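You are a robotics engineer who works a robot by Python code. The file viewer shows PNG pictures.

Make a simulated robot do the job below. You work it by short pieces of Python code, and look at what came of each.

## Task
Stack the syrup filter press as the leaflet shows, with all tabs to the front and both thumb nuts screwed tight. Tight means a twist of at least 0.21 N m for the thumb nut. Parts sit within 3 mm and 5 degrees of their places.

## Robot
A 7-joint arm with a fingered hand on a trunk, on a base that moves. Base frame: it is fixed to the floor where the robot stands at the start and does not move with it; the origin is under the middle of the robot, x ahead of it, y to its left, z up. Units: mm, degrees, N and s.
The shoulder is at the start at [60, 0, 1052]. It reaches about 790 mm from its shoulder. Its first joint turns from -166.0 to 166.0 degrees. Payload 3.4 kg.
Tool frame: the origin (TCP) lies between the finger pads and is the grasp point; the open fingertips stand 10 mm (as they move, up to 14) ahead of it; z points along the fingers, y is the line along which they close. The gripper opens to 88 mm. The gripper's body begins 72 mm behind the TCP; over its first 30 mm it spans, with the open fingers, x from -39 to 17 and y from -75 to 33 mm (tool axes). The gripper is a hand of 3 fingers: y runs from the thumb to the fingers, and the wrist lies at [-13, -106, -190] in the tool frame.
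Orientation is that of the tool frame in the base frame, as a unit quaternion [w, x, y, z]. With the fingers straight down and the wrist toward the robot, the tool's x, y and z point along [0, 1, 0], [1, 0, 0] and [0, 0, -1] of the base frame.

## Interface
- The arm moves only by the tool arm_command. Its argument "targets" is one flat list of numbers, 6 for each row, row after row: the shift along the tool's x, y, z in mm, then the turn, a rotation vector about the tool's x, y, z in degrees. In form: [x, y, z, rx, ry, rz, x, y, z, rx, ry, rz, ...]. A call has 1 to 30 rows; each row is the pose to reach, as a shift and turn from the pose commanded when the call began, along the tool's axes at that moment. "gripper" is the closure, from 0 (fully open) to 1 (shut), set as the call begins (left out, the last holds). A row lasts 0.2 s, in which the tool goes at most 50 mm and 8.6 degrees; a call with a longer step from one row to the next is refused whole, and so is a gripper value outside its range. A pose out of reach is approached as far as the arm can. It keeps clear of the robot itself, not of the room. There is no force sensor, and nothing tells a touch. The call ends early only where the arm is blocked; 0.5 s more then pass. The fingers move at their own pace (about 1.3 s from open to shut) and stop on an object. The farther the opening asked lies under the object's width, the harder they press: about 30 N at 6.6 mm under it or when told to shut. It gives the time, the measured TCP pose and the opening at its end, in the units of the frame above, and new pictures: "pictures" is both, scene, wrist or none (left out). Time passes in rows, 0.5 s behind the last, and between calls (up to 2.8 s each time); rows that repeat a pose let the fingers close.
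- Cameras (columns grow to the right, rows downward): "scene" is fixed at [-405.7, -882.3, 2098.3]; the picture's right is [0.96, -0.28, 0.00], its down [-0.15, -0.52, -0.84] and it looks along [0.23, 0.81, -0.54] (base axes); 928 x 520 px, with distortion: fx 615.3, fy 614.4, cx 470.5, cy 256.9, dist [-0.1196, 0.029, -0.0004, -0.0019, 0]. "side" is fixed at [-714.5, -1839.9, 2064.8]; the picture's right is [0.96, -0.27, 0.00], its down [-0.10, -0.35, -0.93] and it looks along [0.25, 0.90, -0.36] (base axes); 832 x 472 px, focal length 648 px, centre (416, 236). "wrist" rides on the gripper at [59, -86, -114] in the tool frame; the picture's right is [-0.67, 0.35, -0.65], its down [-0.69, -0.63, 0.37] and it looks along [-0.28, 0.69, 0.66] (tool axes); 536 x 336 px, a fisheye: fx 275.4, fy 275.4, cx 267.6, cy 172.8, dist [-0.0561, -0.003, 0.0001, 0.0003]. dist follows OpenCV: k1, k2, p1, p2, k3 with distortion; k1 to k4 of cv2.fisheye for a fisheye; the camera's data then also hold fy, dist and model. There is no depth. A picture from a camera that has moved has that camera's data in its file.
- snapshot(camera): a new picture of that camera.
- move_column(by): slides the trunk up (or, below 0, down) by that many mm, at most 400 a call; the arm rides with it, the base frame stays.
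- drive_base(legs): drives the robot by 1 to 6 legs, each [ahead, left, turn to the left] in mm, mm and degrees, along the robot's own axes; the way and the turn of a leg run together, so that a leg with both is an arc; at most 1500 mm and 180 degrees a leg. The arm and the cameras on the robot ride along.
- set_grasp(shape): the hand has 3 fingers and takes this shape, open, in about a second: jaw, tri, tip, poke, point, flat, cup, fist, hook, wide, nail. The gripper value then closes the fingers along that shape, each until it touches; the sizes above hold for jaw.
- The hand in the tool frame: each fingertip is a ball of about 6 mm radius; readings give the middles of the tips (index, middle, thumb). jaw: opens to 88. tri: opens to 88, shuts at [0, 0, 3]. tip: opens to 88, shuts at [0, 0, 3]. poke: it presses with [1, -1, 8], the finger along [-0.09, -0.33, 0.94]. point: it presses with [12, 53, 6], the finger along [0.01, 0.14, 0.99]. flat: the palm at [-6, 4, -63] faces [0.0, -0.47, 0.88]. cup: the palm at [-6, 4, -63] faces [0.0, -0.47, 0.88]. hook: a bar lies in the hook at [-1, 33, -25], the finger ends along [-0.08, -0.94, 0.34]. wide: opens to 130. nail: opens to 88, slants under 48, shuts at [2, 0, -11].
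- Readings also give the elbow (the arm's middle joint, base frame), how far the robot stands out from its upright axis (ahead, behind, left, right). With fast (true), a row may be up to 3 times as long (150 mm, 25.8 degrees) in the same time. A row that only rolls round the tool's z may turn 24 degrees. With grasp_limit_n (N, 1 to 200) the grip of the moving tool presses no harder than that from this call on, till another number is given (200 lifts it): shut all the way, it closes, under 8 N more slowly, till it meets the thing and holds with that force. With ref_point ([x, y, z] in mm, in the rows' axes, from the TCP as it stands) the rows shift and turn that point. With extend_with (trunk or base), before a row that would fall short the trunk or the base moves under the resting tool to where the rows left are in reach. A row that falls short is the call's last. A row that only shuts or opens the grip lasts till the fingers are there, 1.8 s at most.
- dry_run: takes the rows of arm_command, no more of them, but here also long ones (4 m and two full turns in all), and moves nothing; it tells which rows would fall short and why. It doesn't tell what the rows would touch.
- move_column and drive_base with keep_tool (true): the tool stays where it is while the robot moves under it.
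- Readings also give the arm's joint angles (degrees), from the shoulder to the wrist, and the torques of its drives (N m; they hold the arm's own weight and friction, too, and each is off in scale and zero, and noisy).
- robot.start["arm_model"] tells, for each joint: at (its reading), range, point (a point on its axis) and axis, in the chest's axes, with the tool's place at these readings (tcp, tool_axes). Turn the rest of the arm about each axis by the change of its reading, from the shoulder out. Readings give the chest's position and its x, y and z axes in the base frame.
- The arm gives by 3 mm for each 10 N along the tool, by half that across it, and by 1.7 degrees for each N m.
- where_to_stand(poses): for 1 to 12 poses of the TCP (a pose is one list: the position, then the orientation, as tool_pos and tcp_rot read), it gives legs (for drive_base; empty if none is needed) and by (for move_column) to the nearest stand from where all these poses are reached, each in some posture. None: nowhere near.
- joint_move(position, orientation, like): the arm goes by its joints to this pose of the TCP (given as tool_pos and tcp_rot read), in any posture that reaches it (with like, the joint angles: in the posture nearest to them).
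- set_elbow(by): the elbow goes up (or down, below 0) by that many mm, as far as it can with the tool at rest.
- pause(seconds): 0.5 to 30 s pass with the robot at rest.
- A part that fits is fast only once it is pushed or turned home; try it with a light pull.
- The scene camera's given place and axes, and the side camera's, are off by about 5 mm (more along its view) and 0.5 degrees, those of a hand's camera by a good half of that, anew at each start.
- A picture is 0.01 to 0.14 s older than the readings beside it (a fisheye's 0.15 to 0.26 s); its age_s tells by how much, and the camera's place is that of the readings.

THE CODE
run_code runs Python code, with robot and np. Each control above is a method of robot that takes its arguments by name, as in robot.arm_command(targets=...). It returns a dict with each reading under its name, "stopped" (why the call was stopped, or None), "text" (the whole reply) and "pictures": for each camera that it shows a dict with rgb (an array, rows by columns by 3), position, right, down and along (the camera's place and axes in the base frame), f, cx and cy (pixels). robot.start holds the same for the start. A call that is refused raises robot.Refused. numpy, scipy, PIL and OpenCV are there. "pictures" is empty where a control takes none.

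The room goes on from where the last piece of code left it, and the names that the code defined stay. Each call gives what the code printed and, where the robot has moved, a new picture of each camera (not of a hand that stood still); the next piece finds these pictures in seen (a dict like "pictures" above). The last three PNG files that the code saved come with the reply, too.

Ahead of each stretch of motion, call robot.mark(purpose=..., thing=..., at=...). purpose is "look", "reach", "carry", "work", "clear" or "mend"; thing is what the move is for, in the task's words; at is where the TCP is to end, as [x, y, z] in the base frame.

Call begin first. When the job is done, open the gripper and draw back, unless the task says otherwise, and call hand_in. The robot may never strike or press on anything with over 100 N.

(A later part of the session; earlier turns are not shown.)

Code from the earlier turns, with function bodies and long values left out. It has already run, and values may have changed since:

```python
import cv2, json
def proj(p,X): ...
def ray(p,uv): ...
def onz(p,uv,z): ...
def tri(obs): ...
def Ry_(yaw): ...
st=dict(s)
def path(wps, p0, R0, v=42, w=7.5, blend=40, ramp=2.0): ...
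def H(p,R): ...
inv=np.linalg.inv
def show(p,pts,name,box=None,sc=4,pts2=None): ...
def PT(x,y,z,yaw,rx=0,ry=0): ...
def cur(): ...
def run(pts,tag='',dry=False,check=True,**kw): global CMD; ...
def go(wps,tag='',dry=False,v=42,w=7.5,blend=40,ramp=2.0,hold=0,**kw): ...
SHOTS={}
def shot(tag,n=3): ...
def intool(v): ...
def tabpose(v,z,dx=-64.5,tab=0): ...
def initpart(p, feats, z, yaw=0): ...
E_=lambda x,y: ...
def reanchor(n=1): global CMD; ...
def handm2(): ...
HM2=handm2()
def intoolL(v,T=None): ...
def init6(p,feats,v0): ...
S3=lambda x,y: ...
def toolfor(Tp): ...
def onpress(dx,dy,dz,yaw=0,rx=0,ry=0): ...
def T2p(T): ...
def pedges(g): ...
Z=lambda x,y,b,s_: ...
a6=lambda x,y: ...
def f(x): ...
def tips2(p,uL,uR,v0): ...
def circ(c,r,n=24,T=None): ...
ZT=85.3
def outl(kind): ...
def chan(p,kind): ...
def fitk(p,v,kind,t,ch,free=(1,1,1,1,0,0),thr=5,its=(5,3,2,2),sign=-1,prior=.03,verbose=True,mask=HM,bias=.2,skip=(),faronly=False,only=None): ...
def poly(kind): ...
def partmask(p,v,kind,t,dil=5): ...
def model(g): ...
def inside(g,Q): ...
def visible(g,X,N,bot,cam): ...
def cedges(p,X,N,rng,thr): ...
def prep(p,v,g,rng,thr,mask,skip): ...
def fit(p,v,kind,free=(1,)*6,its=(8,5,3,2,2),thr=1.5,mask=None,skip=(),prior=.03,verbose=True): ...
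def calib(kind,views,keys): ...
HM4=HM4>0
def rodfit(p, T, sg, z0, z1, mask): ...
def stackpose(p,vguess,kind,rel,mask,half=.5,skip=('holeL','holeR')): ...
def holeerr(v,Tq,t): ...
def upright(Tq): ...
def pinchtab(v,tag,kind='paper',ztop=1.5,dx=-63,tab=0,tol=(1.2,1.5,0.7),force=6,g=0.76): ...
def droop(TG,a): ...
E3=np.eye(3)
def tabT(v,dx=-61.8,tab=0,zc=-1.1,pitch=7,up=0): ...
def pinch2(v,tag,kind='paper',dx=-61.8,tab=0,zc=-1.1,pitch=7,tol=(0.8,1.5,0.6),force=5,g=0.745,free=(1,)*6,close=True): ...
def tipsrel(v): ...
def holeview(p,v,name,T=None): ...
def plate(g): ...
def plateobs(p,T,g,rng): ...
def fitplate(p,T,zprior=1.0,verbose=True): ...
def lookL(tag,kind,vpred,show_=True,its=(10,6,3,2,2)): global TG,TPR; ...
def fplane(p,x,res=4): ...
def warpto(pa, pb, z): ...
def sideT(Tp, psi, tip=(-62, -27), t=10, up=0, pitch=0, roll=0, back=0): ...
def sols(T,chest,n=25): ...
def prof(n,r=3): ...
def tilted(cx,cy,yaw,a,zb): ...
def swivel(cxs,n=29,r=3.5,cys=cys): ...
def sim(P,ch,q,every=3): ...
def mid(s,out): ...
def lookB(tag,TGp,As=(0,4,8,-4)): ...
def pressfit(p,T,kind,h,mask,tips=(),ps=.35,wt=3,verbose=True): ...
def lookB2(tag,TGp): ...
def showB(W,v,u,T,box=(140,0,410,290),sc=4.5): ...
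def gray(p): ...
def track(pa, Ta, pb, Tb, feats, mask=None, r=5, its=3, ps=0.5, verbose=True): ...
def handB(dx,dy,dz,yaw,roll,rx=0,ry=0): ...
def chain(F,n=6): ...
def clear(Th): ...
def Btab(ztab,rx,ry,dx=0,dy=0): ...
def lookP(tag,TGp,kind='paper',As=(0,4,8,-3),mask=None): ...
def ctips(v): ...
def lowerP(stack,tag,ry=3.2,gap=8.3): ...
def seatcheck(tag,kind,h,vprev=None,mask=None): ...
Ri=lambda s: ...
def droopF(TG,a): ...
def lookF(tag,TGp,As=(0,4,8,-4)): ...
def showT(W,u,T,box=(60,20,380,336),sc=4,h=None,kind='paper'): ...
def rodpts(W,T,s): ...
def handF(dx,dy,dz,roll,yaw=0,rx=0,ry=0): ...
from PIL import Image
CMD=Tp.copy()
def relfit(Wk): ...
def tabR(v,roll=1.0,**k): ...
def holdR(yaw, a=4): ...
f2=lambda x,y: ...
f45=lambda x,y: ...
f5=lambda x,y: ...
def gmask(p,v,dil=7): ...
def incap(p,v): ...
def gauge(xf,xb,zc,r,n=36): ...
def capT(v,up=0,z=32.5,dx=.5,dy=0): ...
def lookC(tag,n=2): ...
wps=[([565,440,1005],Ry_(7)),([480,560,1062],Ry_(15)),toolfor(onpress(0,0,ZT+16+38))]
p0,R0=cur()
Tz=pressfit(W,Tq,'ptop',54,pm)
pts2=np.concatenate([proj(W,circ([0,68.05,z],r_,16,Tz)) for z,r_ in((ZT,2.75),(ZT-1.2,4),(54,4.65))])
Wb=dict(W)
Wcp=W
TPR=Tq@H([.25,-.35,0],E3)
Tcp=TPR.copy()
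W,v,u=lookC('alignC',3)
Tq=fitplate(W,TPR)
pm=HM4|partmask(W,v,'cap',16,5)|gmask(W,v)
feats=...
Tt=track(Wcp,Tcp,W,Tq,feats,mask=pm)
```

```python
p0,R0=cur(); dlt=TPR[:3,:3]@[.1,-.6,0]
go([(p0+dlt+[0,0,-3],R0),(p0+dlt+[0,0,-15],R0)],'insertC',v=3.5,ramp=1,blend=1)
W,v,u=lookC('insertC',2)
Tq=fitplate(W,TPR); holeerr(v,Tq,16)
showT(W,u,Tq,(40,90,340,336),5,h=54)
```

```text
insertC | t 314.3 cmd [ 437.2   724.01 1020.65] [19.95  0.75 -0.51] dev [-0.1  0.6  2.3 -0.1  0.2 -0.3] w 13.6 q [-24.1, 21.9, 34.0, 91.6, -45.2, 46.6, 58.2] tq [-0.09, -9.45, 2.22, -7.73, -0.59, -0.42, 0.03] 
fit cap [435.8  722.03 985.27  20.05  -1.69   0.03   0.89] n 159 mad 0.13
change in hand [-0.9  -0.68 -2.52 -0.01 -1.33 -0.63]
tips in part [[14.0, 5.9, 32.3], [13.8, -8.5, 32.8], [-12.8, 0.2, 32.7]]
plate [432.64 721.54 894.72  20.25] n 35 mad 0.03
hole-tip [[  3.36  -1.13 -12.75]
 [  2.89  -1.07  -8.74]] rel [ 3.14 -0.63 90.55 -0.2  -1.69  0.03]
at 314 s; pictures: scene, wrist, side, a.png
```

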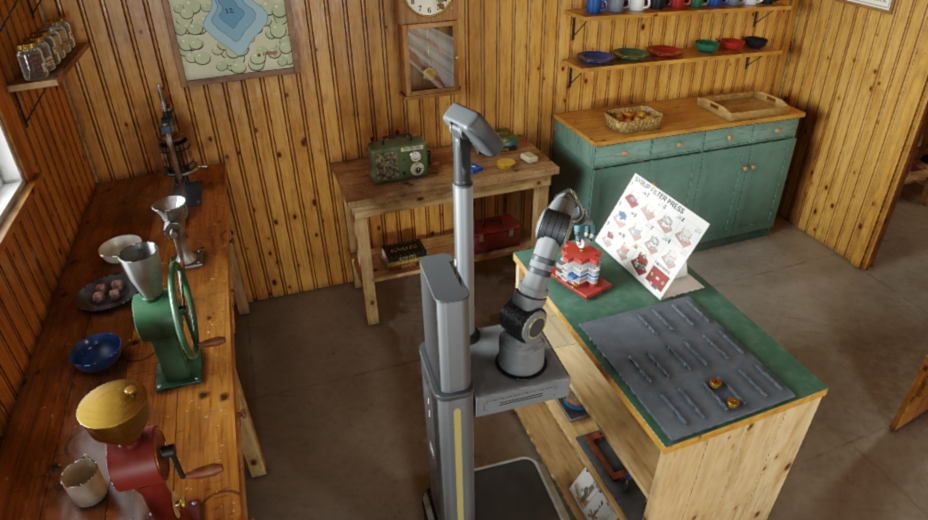

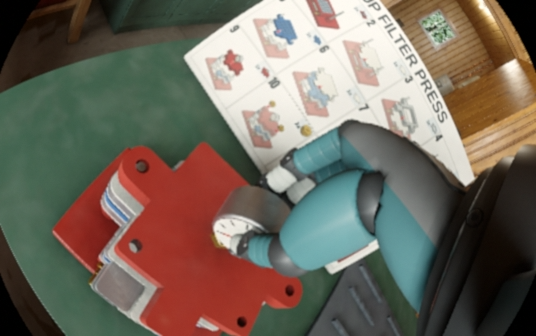

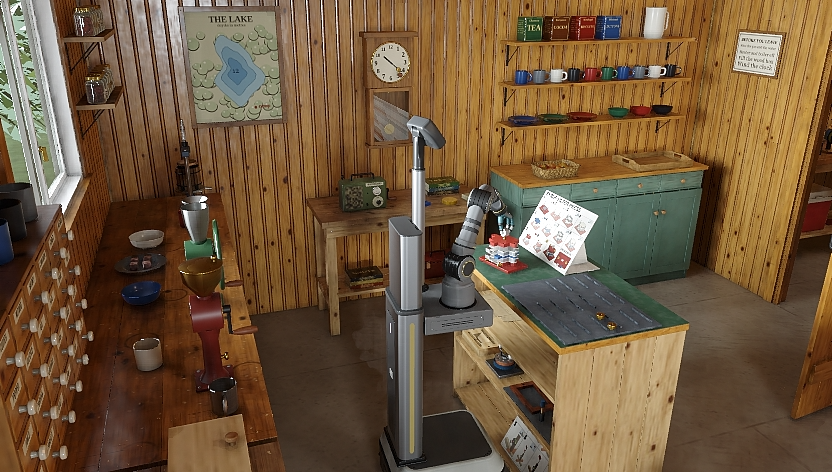

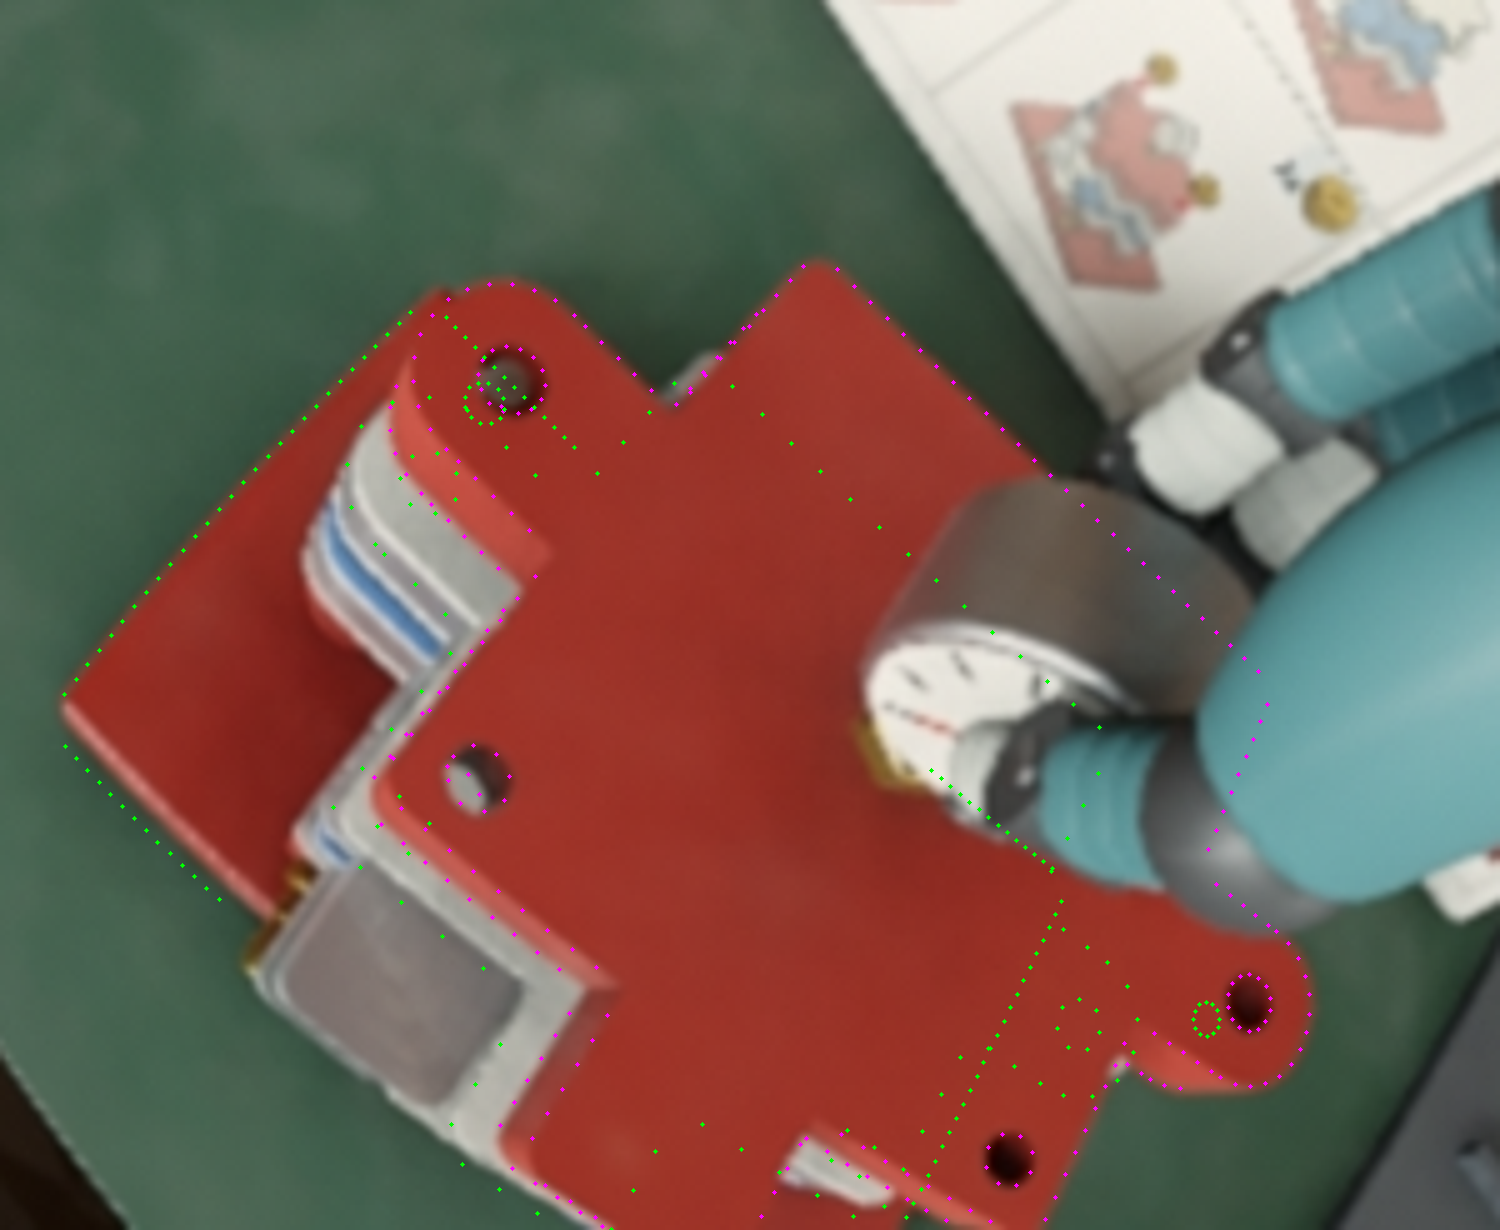

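```python
TG=inv(CMD)@PT(*v); Tn=PT(*v)
Ta=PT(v[0],v[1]+.1,v[2]-7,v[3],-.5,0); Tb=PT(v[0],v[1]+.1,v[2]-21.3,v[3],-.2,0)
go([toolfor(Ta),toolfor(Tb)],'seatC',v=5,w=1,ramp=1.5,blend=2)
W,v,u=lookC('seatC',2)
Tq=fitplate(W,PT(436,722.5,894.5,20.2)); holeerr(v,Tq,16)
showT(W,u,Tq,(40,90,340,336),5,h=54)
```

```text
seatC | t 316.1 cmd [437.5  723.24 999.37] [19.97  0.73  0.98] dev [-0.2  0.7  9.3  0.3 -0.3 -0.2] w 13.3 q [-21.7, 22.8, 36.1, 93.8, -47.9, 43.4, 61.3] tq [0.14, -0.73, 0.84, 0.55, 0.69, 0.31, -0.1] 
fit cap [435.57 721.66 955.48  20.18   0.22   0.4    1.  ] n 152 mad 0.11
change in hand [ -1.19  -1.21 -11.     0.12  -0.92  -0.23]
tips in part [[11.9, 6.1, 40.5], [13.5, -7.9, 41.5], [-11.7, 1.6, 41.3]]
plate [435.04 718.96 897.68  20.1 ] n 47 mad 0.03
hole-tip [[  1.22   2.42 -43.24]
 [  1.42   2.42 -43.76]] rel [ 1.43  2.36 57.8   0.09  0.22  0.4 ]
at 316 s; pictures: scene, wrist, side, a.png
```

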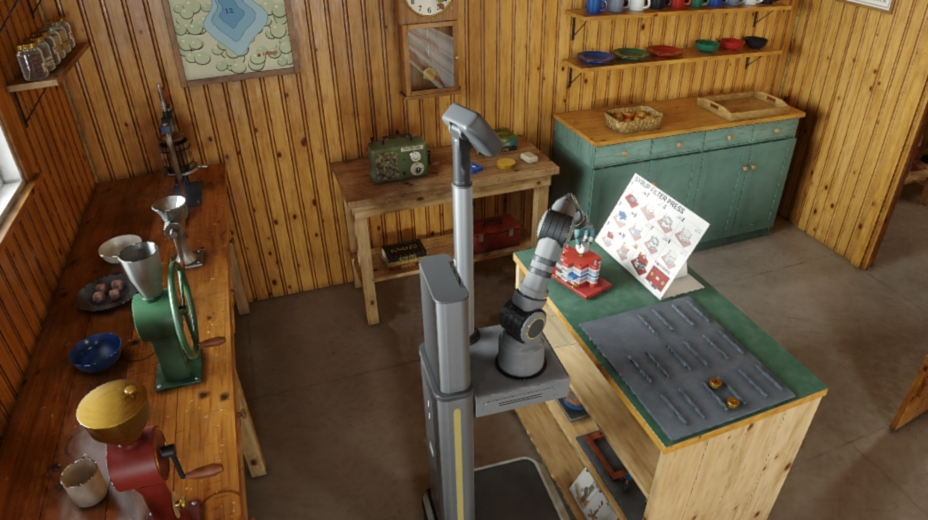

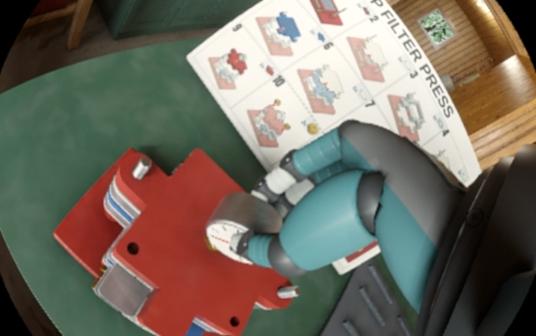

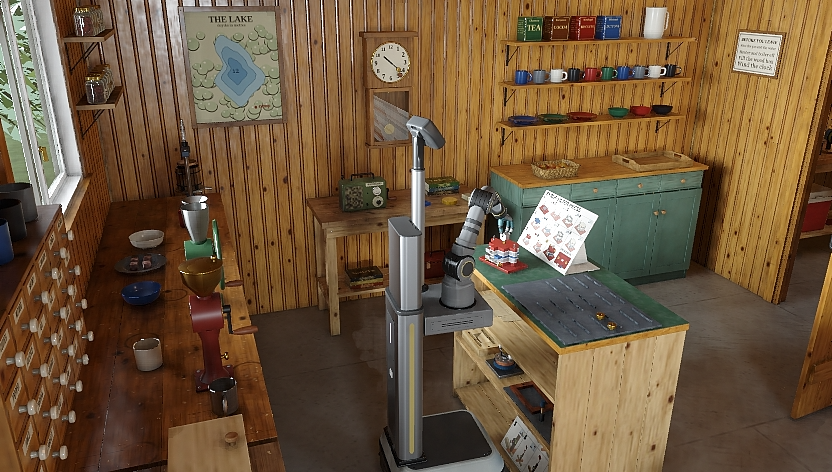

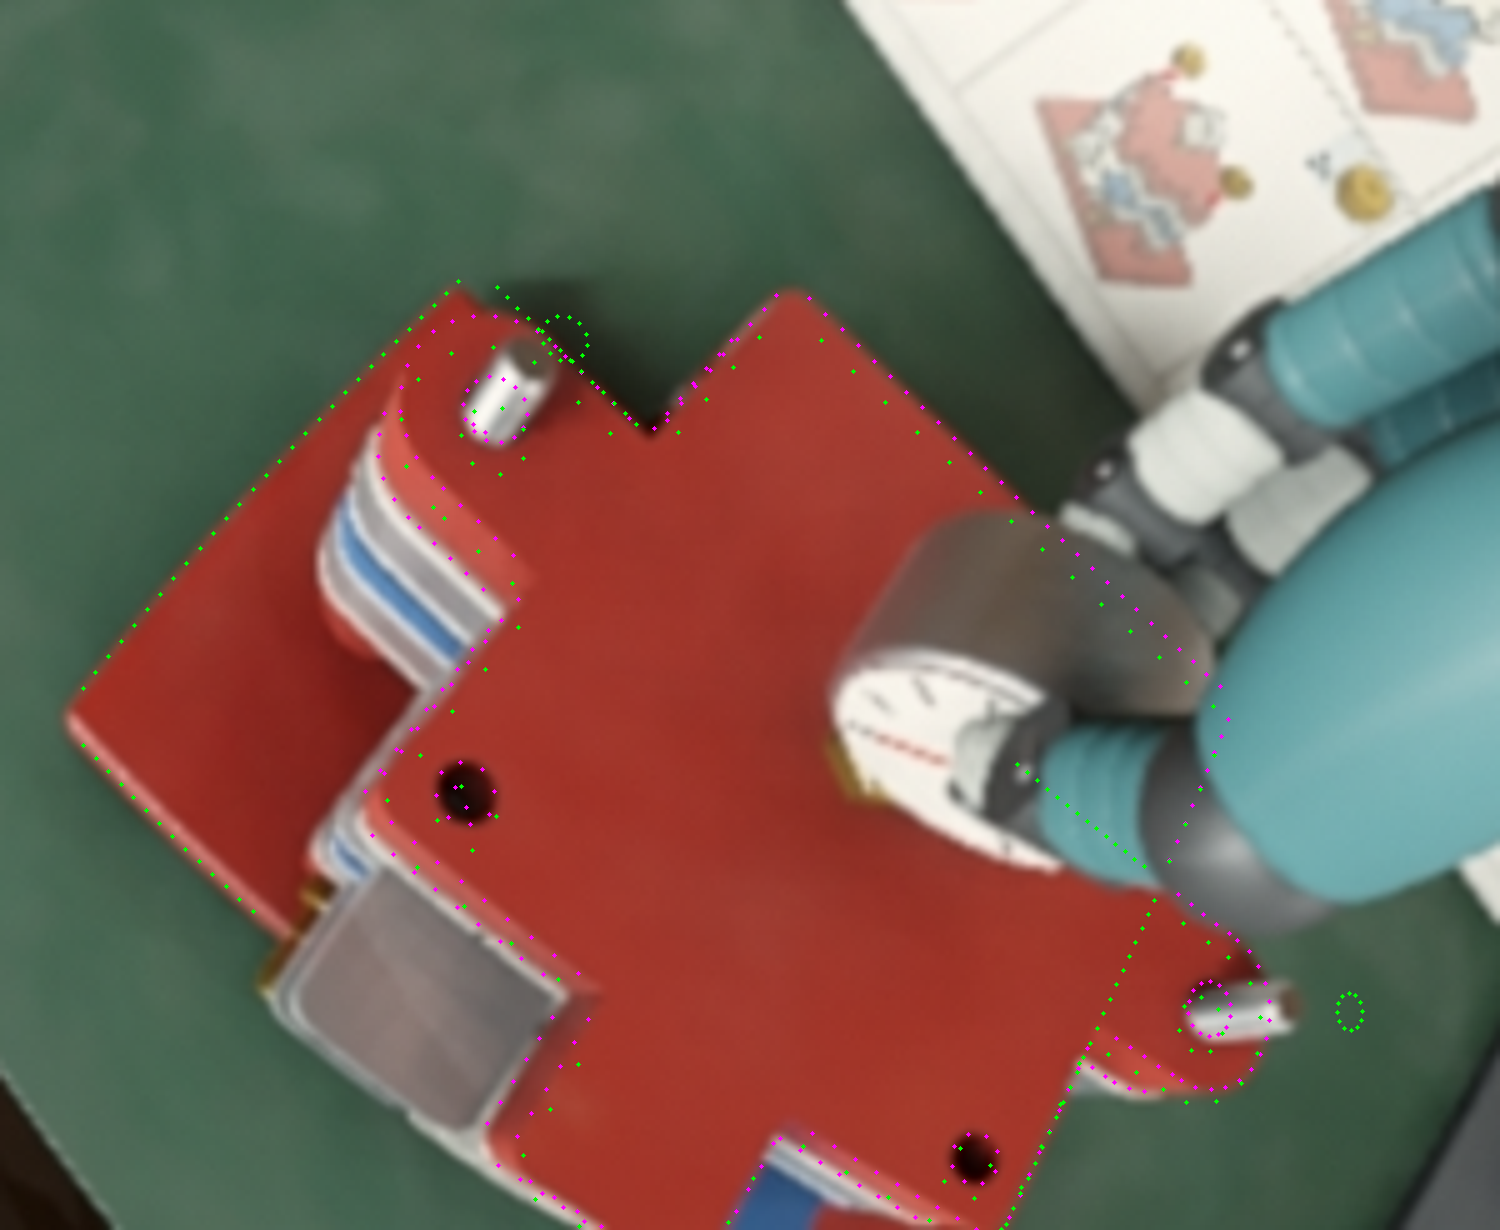

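```python
robot.mark(purpose='clear',thing='cap',at=[437.,723.,1050.])
p0,R0=cur()
run([(p0+[0,0,5],R0),(p0+[0,0,9],R0),(p0+[0,0,12],R0)],'relC',gripper=0.52)
W=shot('seatedC',4); v0=np.array([435.6,721.7,964.5,20.2,0,0]); v,u,e=fit(W,v0,'cap',mask=HM4|gmask(W,v0),its=(12,8,5,3,2,2)); vCs=v.copy()
Tq=fitplate(W,PT(v[0],v[1],v[2]-70,v[3])); print(T2p(inv(Tq)@PT(*v)))
showT(W,u,Tq,(40,90,340,336),5,h=54)
```

```text
relC | t 318.1 cmd [ 437.5   723.24 1011.37] [19.97  0.73  0.98] dev [ 0.2 -0.9  0.5 -0.1 -0.  -0. ] w 41.6 q [-21.3, 22.4, 36.4, 93.5, -46.7, 44.2, 60.0] tq [-0.01, -6.7, 1.66, -5.47, -0.36, -0.27, 0.04] 
fit cap [435.27 723.03 964.54  20.21   0.41  -0.12   1.02] n 154 mad 0.14
plate [440.1  724.96 894.54  20.16] n 39 mad 0.03
[-5.2  -0.14 70.    0.05  0.41 -0.12]
at 318 s; pictures: scene, wrist, side, a.png
```

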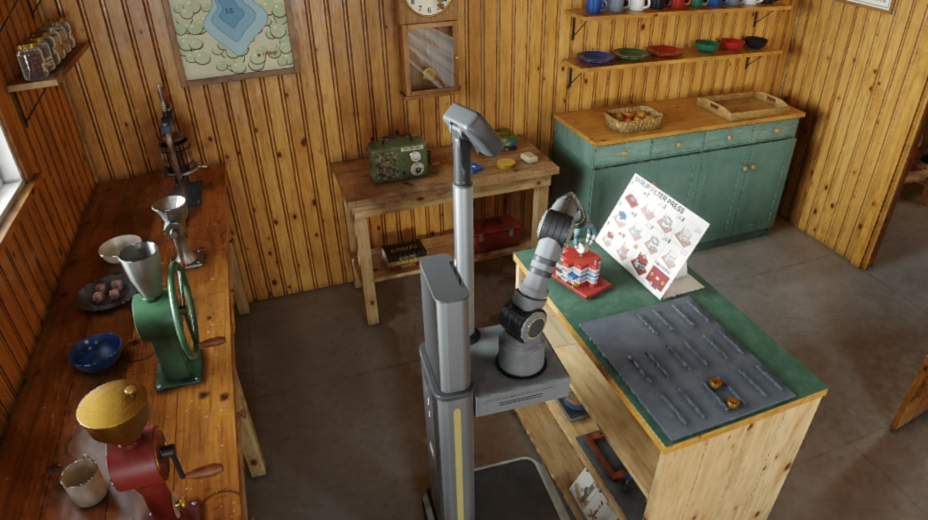

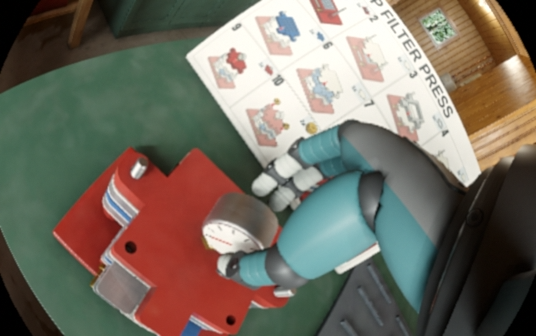

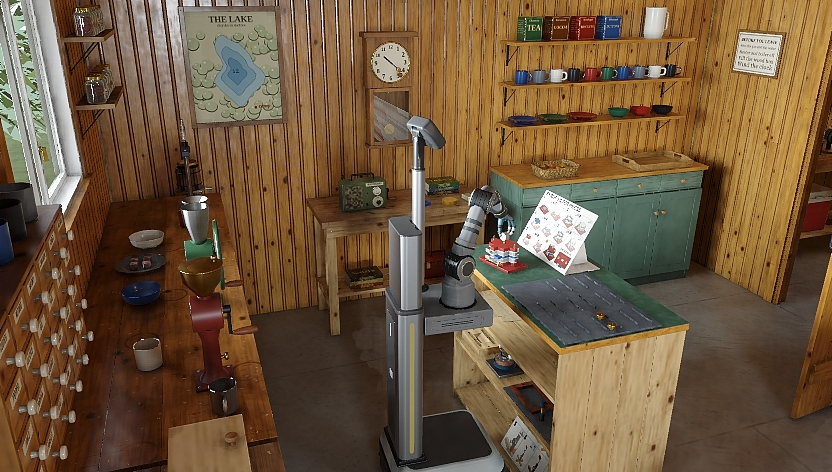

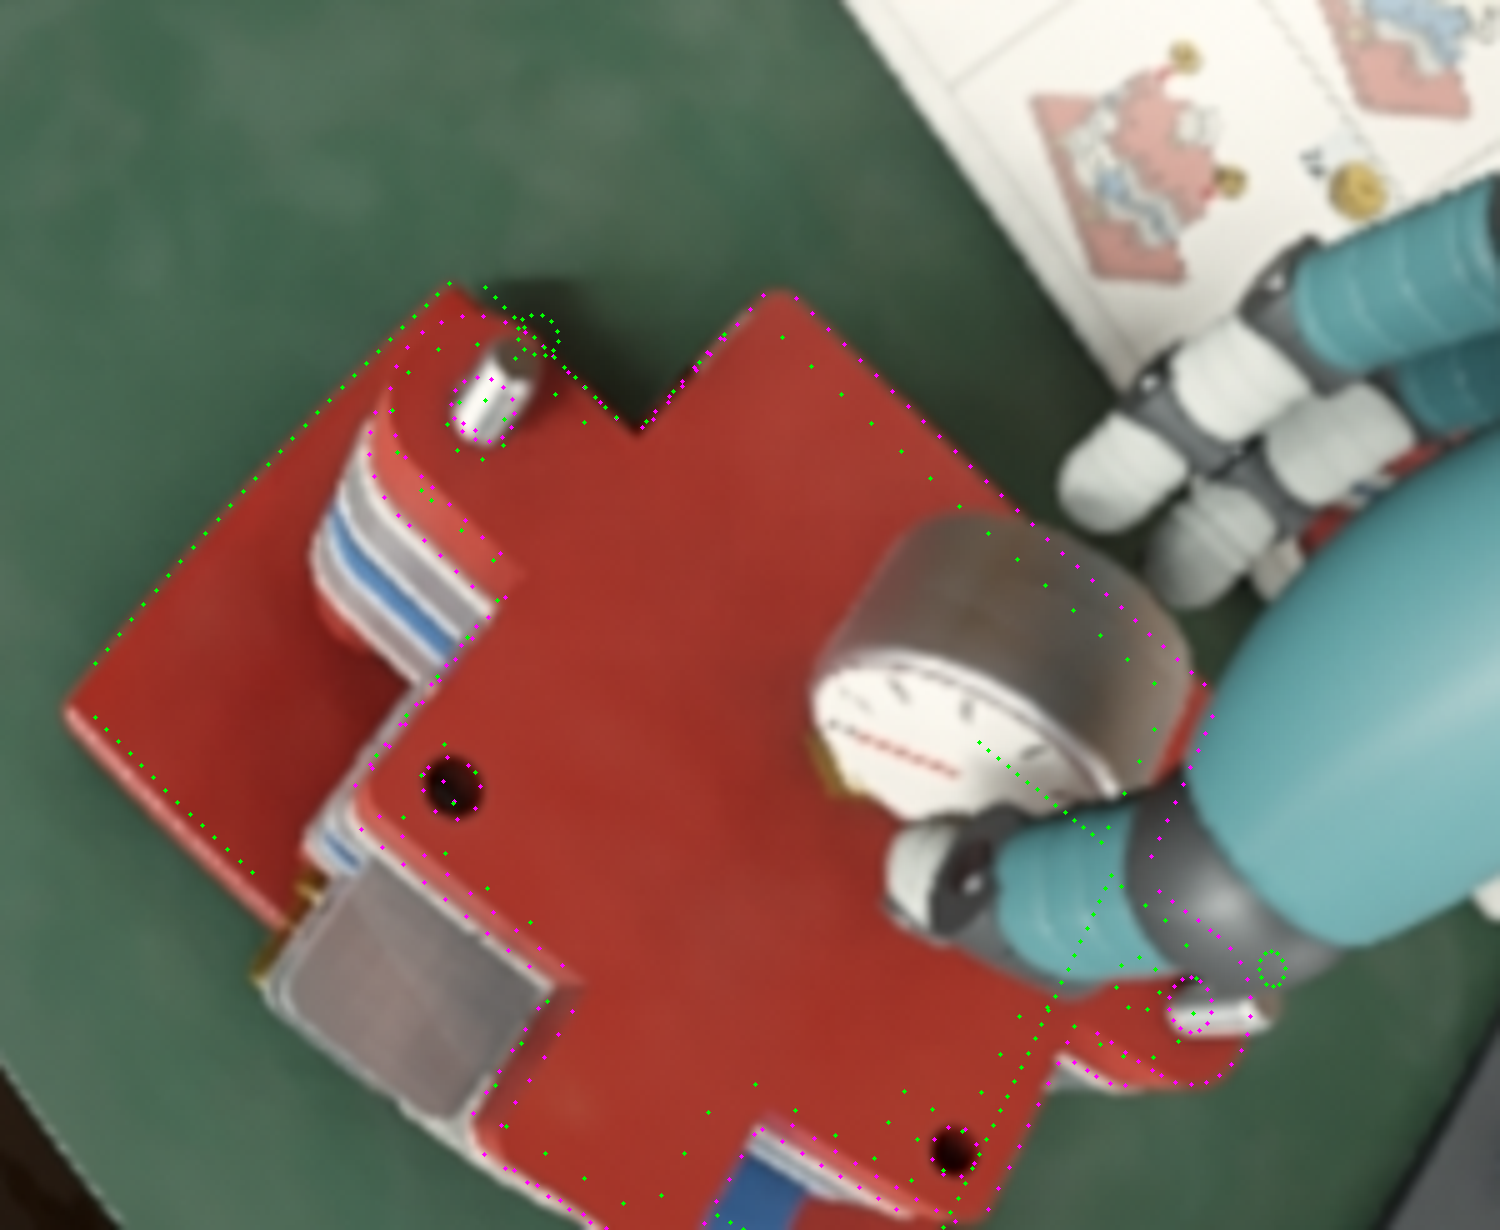

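```python
Tc=PT(*vCs)
pts2=np.concatenate([proj(W,circ([0,s*68.05,z],r_,16,Tc)) for s in(1,-1) for z,r_ in((15.3,2.75),(14.1,4),(0,4))])
Wb=dict(W); Wb['rgb']=np.clip((W['rgb'].astype(float)/255)**.7*270,0,255).astype(np.uint8)
show(Wb,None,'b.png',(120,145,165,190),20,pts2)
cand=[]
for k,Wk in SHOTS.items():
  for P in ([585,122,882.],[587,42,882.]):
    P=np.array([P]); d=P[0]-Wk['position']; 
    if d@Wk['along']<.3*np.linalg.norm(d): continue
    u=proj(Wk,P)[0]
    if 15<u[0]<500 and 10<u[1]<326 and not HM2[int(u[1]),int(u[0])]: cand.append((np.linalg.norm(d),k,u.round(),P[0,1]))
cand.sort(key=lambda a:a[0]); print([(round(a),b,c.tolist(),y) for a,b,c,y in cand[:25]])
ims=[]
for d,k,u,y in cand[:12]:
    r=int(275*38/d); Wk=SHOTS[k]; im=Image.fromarray(Wk['rgb']).crop((int(u[0])-r,int(u[1])-r,int(u[0])+r,int(u[1])+r)).resize((440,440),Image.BICUBIC); im=np.array(im); im=np.clip((im/255.)**.7*280,0,255).astype(np.uint8); cv2.putText(im,k,(5,20),0,.7,(0,255,255),2); ims.append(im)
while len(ims)<12: ims.append(np.zeros((440,440,3),np.uint8))
Image.fromarray(np.vstack([np.hstack(ims[i:i+4]) for i in(0,4,8)])).save('a.png')
```

```text
[(123, 'W94', [99.0, 323.0], np.float64(122.0)), (123, 'W95', [99.0, 323.0], np.float64(122.0)), (127, 'W93', [98.0, 322.0], np.float64(122.0)), (151, 'W92', [92.0, 317.0], np.float64(122.0)), (155, 'W96', [99.0, 314.0], np.float64(122.0)), (241, 'W26', [369.0, 318.0], np.float64(122.0)), (241, 'W27', [369.0, 318.0], np.float64(122.0)), (248, 'W28', [356.0, 320.0], np.float64(122.0)), (250, 'W30', [369.0, 291.0], np.float64(122.0)), (250, 'W31', [369.0, 291.0], np.float64(122.0)), (266, 'W32', [342.0, 295.0], np.float64(122.0)), (276, 'W29', [338.0, 290.0], np.float64(122.0)), (284, 'W25', [294.0, 315.0], np.float64(122.0)), (300, 'W10',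 [332.0, 307.0], np.float64(122.0)), (314, 'W30', [400.0, 322.0], np.float64(42.0)), (314, 'W31', [400.0, 322.0], np.float64(42.0)), (327, 'W32', [376.0, 325.0], np.float64(42.0)), (336, 'W29', [372.0, 320.0], np.float64(42.0)), (367, 'W10', [366.0, 289.0], np.float64(42.0)), (404, 'atA', [309.0, 26.0], np.float64(122.0)), (404, 'gripA', [309.0, 26.0], np.float64(122.0)), (409, 'W39', [297.0, 34.0], np.float64(122.0)), (461, 'fixA2', [369.0, 272.0], np.float64(122.0)), (461, 'gripA2', [369.0, 272.0], np.float64(122.0)), (462, 'atA2', [368.0, 272.0], np.float64(122.0))]
at 318 s; pictures: b.png, a.png
```

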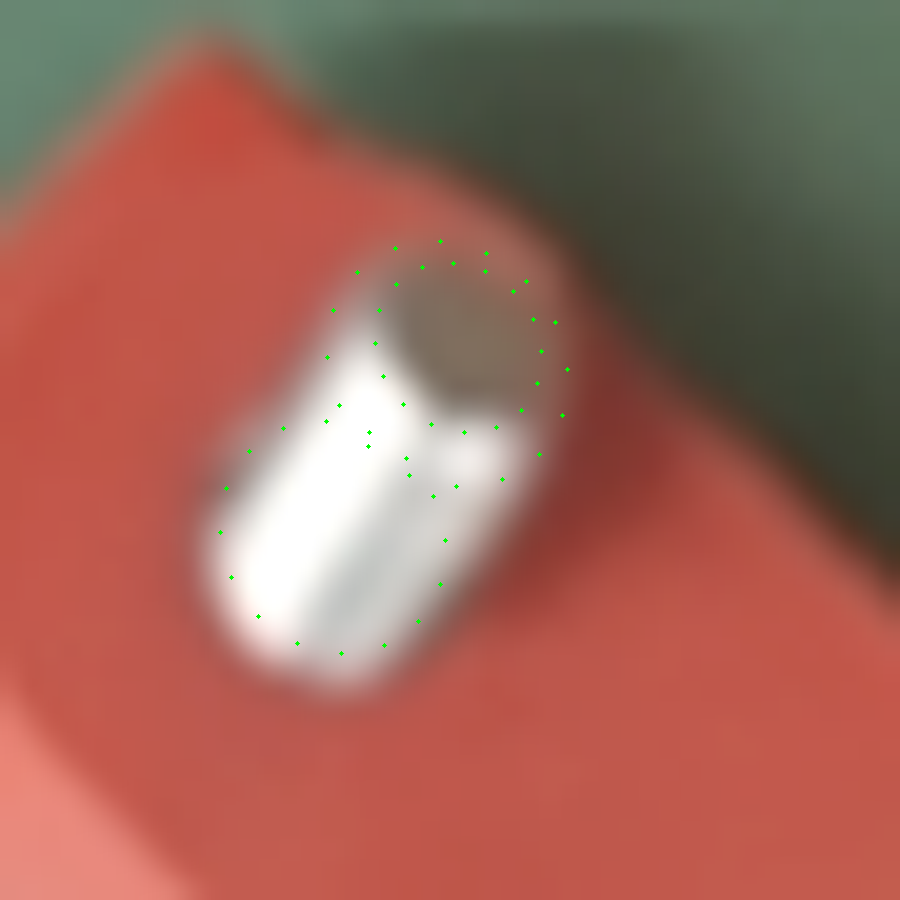

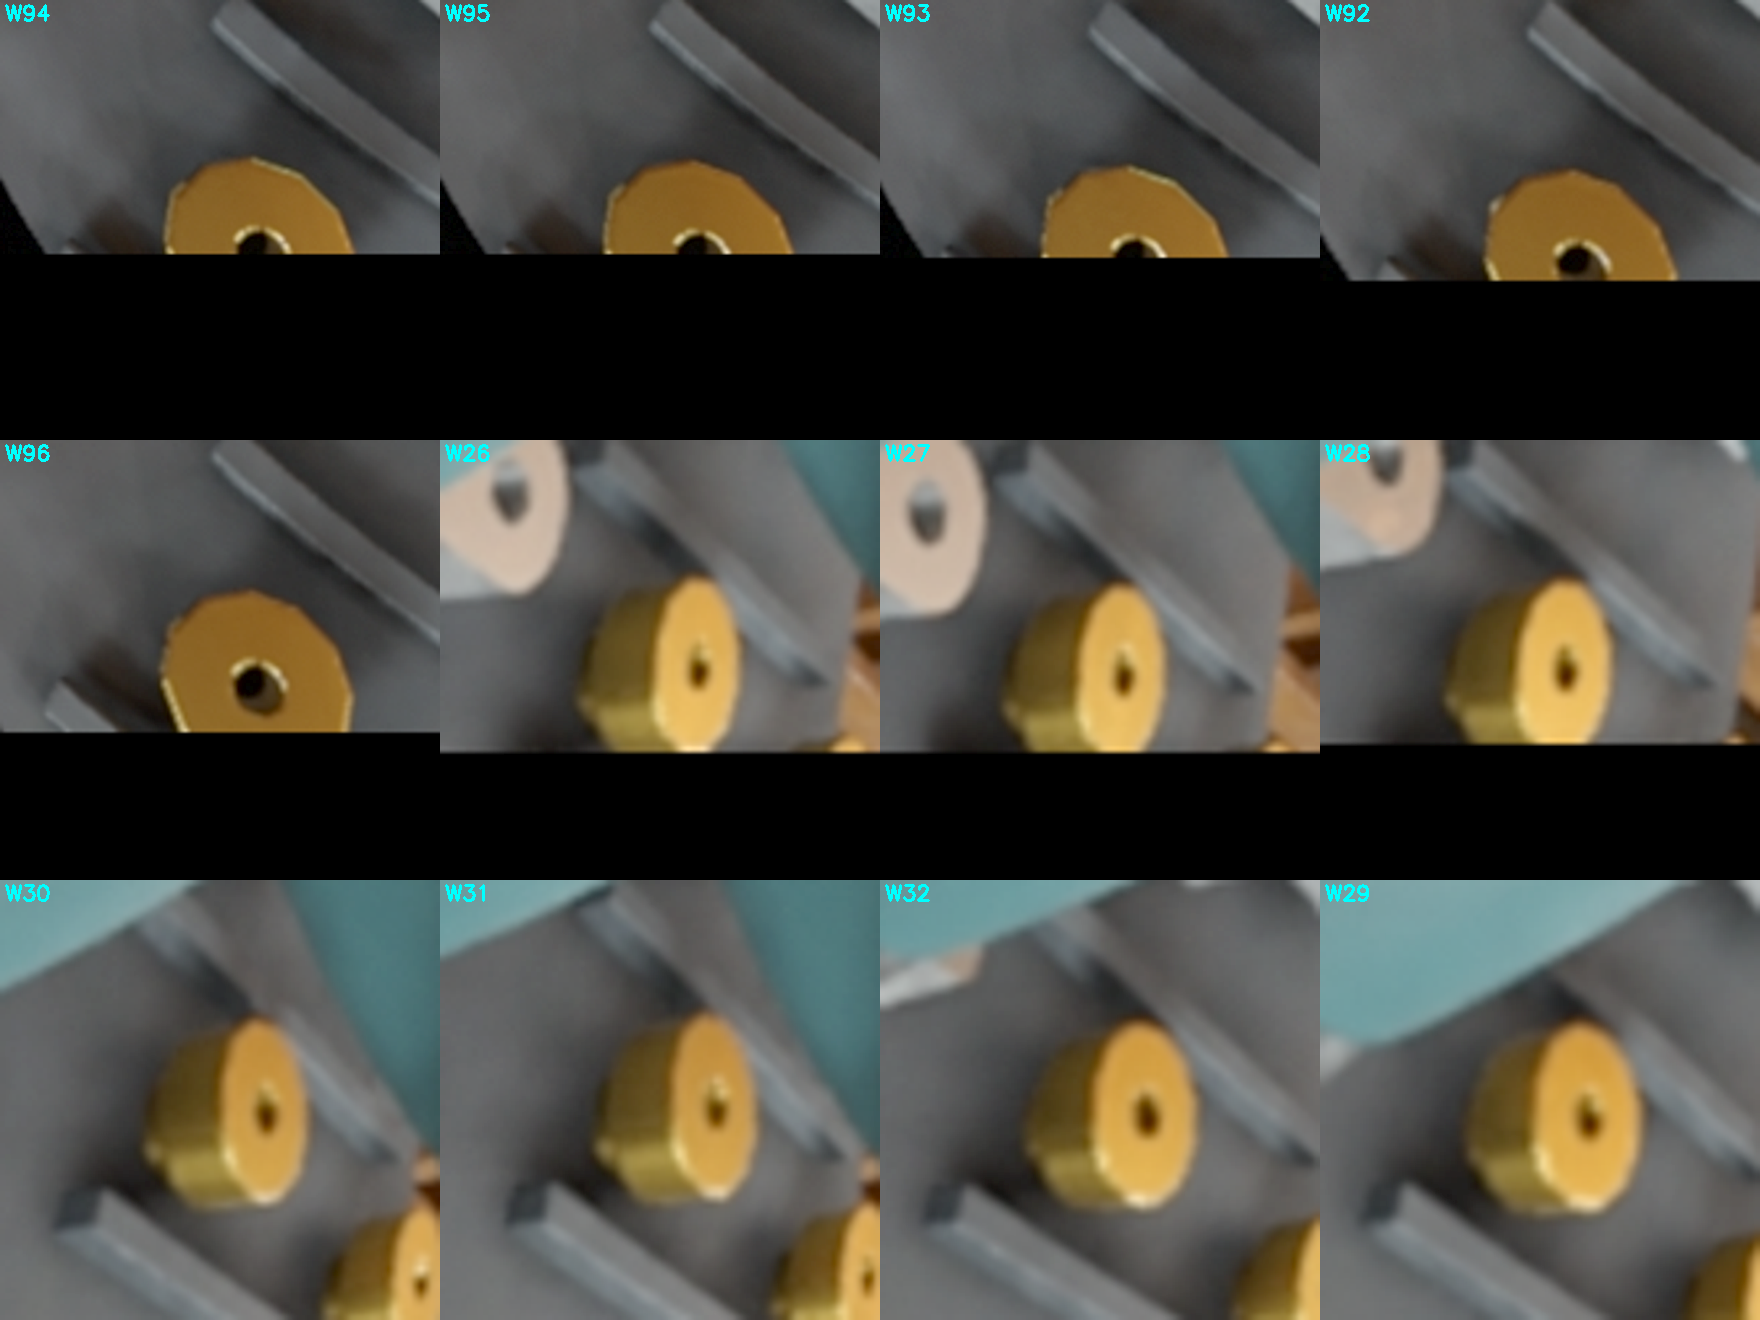

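```python
def bright(p,g=.7,s=280):
    q=dict(p); q['rgb']=np.clip((p['rgb'].astype(float)/255)**g*s,0,255).astype(np.uint8); return q
show(bright(SHOTS['W96']),None,'a.png',(55,270,150,336),12); show(bright(SHOTS['W30']),None,'b.png',(335,260,425,336),13); show(bright(SHOTS['gripA']),None,'c.png',(280,0,350,50),16)
```

```text
at 318 s; pictures: a.png, b.png, c.png
```

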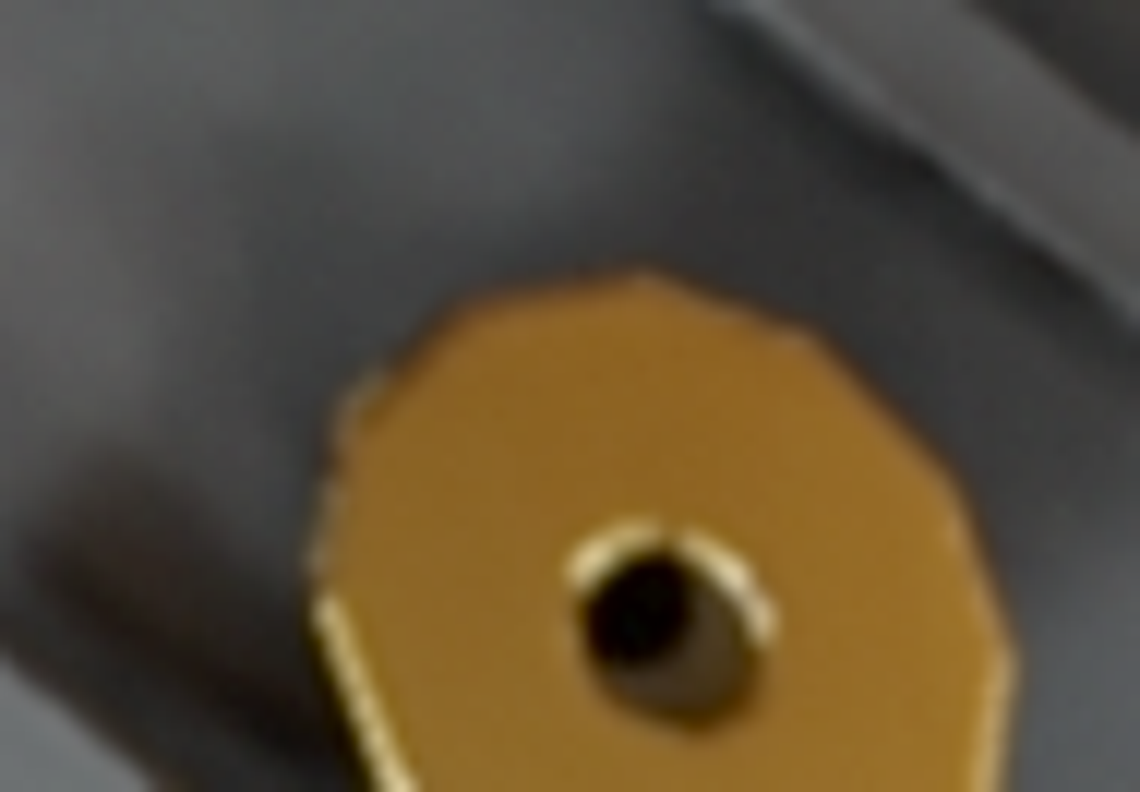

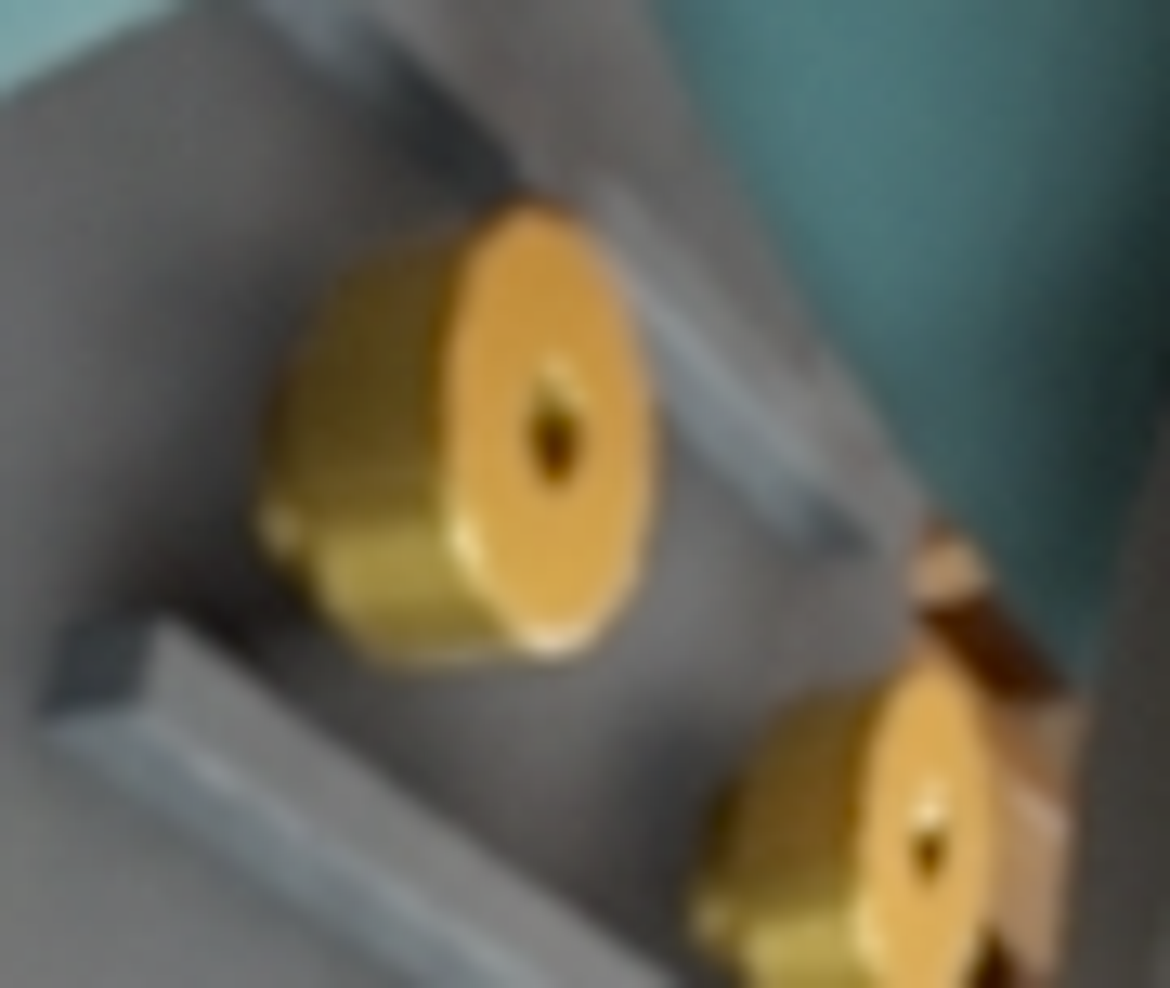

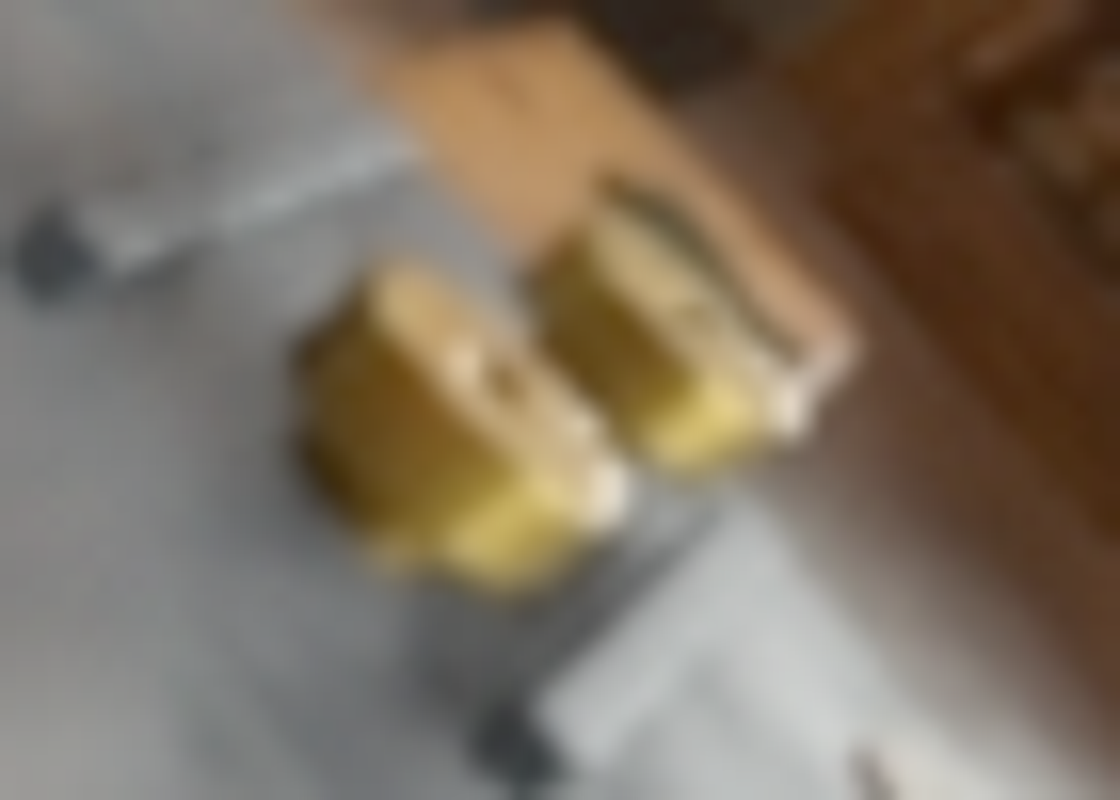

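```python
A_,B_,C_=SHOTS['W96'],SHOTS['W30'],SHOTS['gripA']
ua=np.array([55+674/12-.5,270+630/12-.5]); ub=np.array([335+553/13-.5,260+423/13-.5]); uc=np.array([280+492/16-.5,372/16-.5])
X,res=tri([(A_,ua),(B_,ub),(C_,uc)]); print(X,res)
X2,res=tri([(B_,np.array([335+930/13-.5,260+835/13-.5])),(C_,np.array([280+695/16-.5,315/16-.5]))]); print(X2,res)
for z in(888,890,892):
  print(z,[np.round(np.linalg.norm(onz(A_,[np.array([55+x/12-.5,270+y/12-.5])],z)[0]-onz(A_,[ua],z)[0]),1) for x,y in[(640,270),(810,335),(955,485),(1015,665),(315,580),(470,295)]],onz(A_,[ua],z),onz(B_,[ub],z))
def nutpts(c,R=16.5,h=14,rc=9,H_=22,n=24):
    return np.concatenate([circ(np.array(c)-[0,0,z],r,n) for r,z in((R,0),(R,h),(rc,H_),(4,0))])
for p,uv,name,box,sc in((B_,ub,'b.png',(335,260,425,336),13),(C_,uc,'c.png',(280,0,350,50),16)):
    d=ray(p,uv)[0]; c=p['position']+d*((X-p['position'])@d); show(bright(p),proj(p,nutpts(c)),name,box,sc)
```

```text
[587.18 114.71 885.62] [[1.5, -1.5], [-0.5, -0.4], [1.0, 0.7]]
[588.59  29.6  884.99] [[-0.3, 0.2], [0.1, -0.2]]
888 [np.float64(16.4), np.float64(16.1), np.float64(16.0), np.float64(16.2), np.float64(16.9), np.float64(16.7)] [[585.86 115.33 888.  ]] [[584.68 117.62 888.  ]]
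890 [np.float64(16.2), np.float64(15.9), np.float64(15.8), np.float64(16.0), np.float64(16.7), np.float64(16.5)] [[585.89 115.71 890.  ]] [[582.49 120.97 890.  ]]
892 [np.float64(16.0), np.float64(15.7), np.float64(15.6), np.float64(15.8), np.float64(16.5), np.float64(16.2)] [[585.91 116.09 892.  ]] [[580.3  124.31 892.  ]]
at 318 s; pictures: b.png, c.png
```

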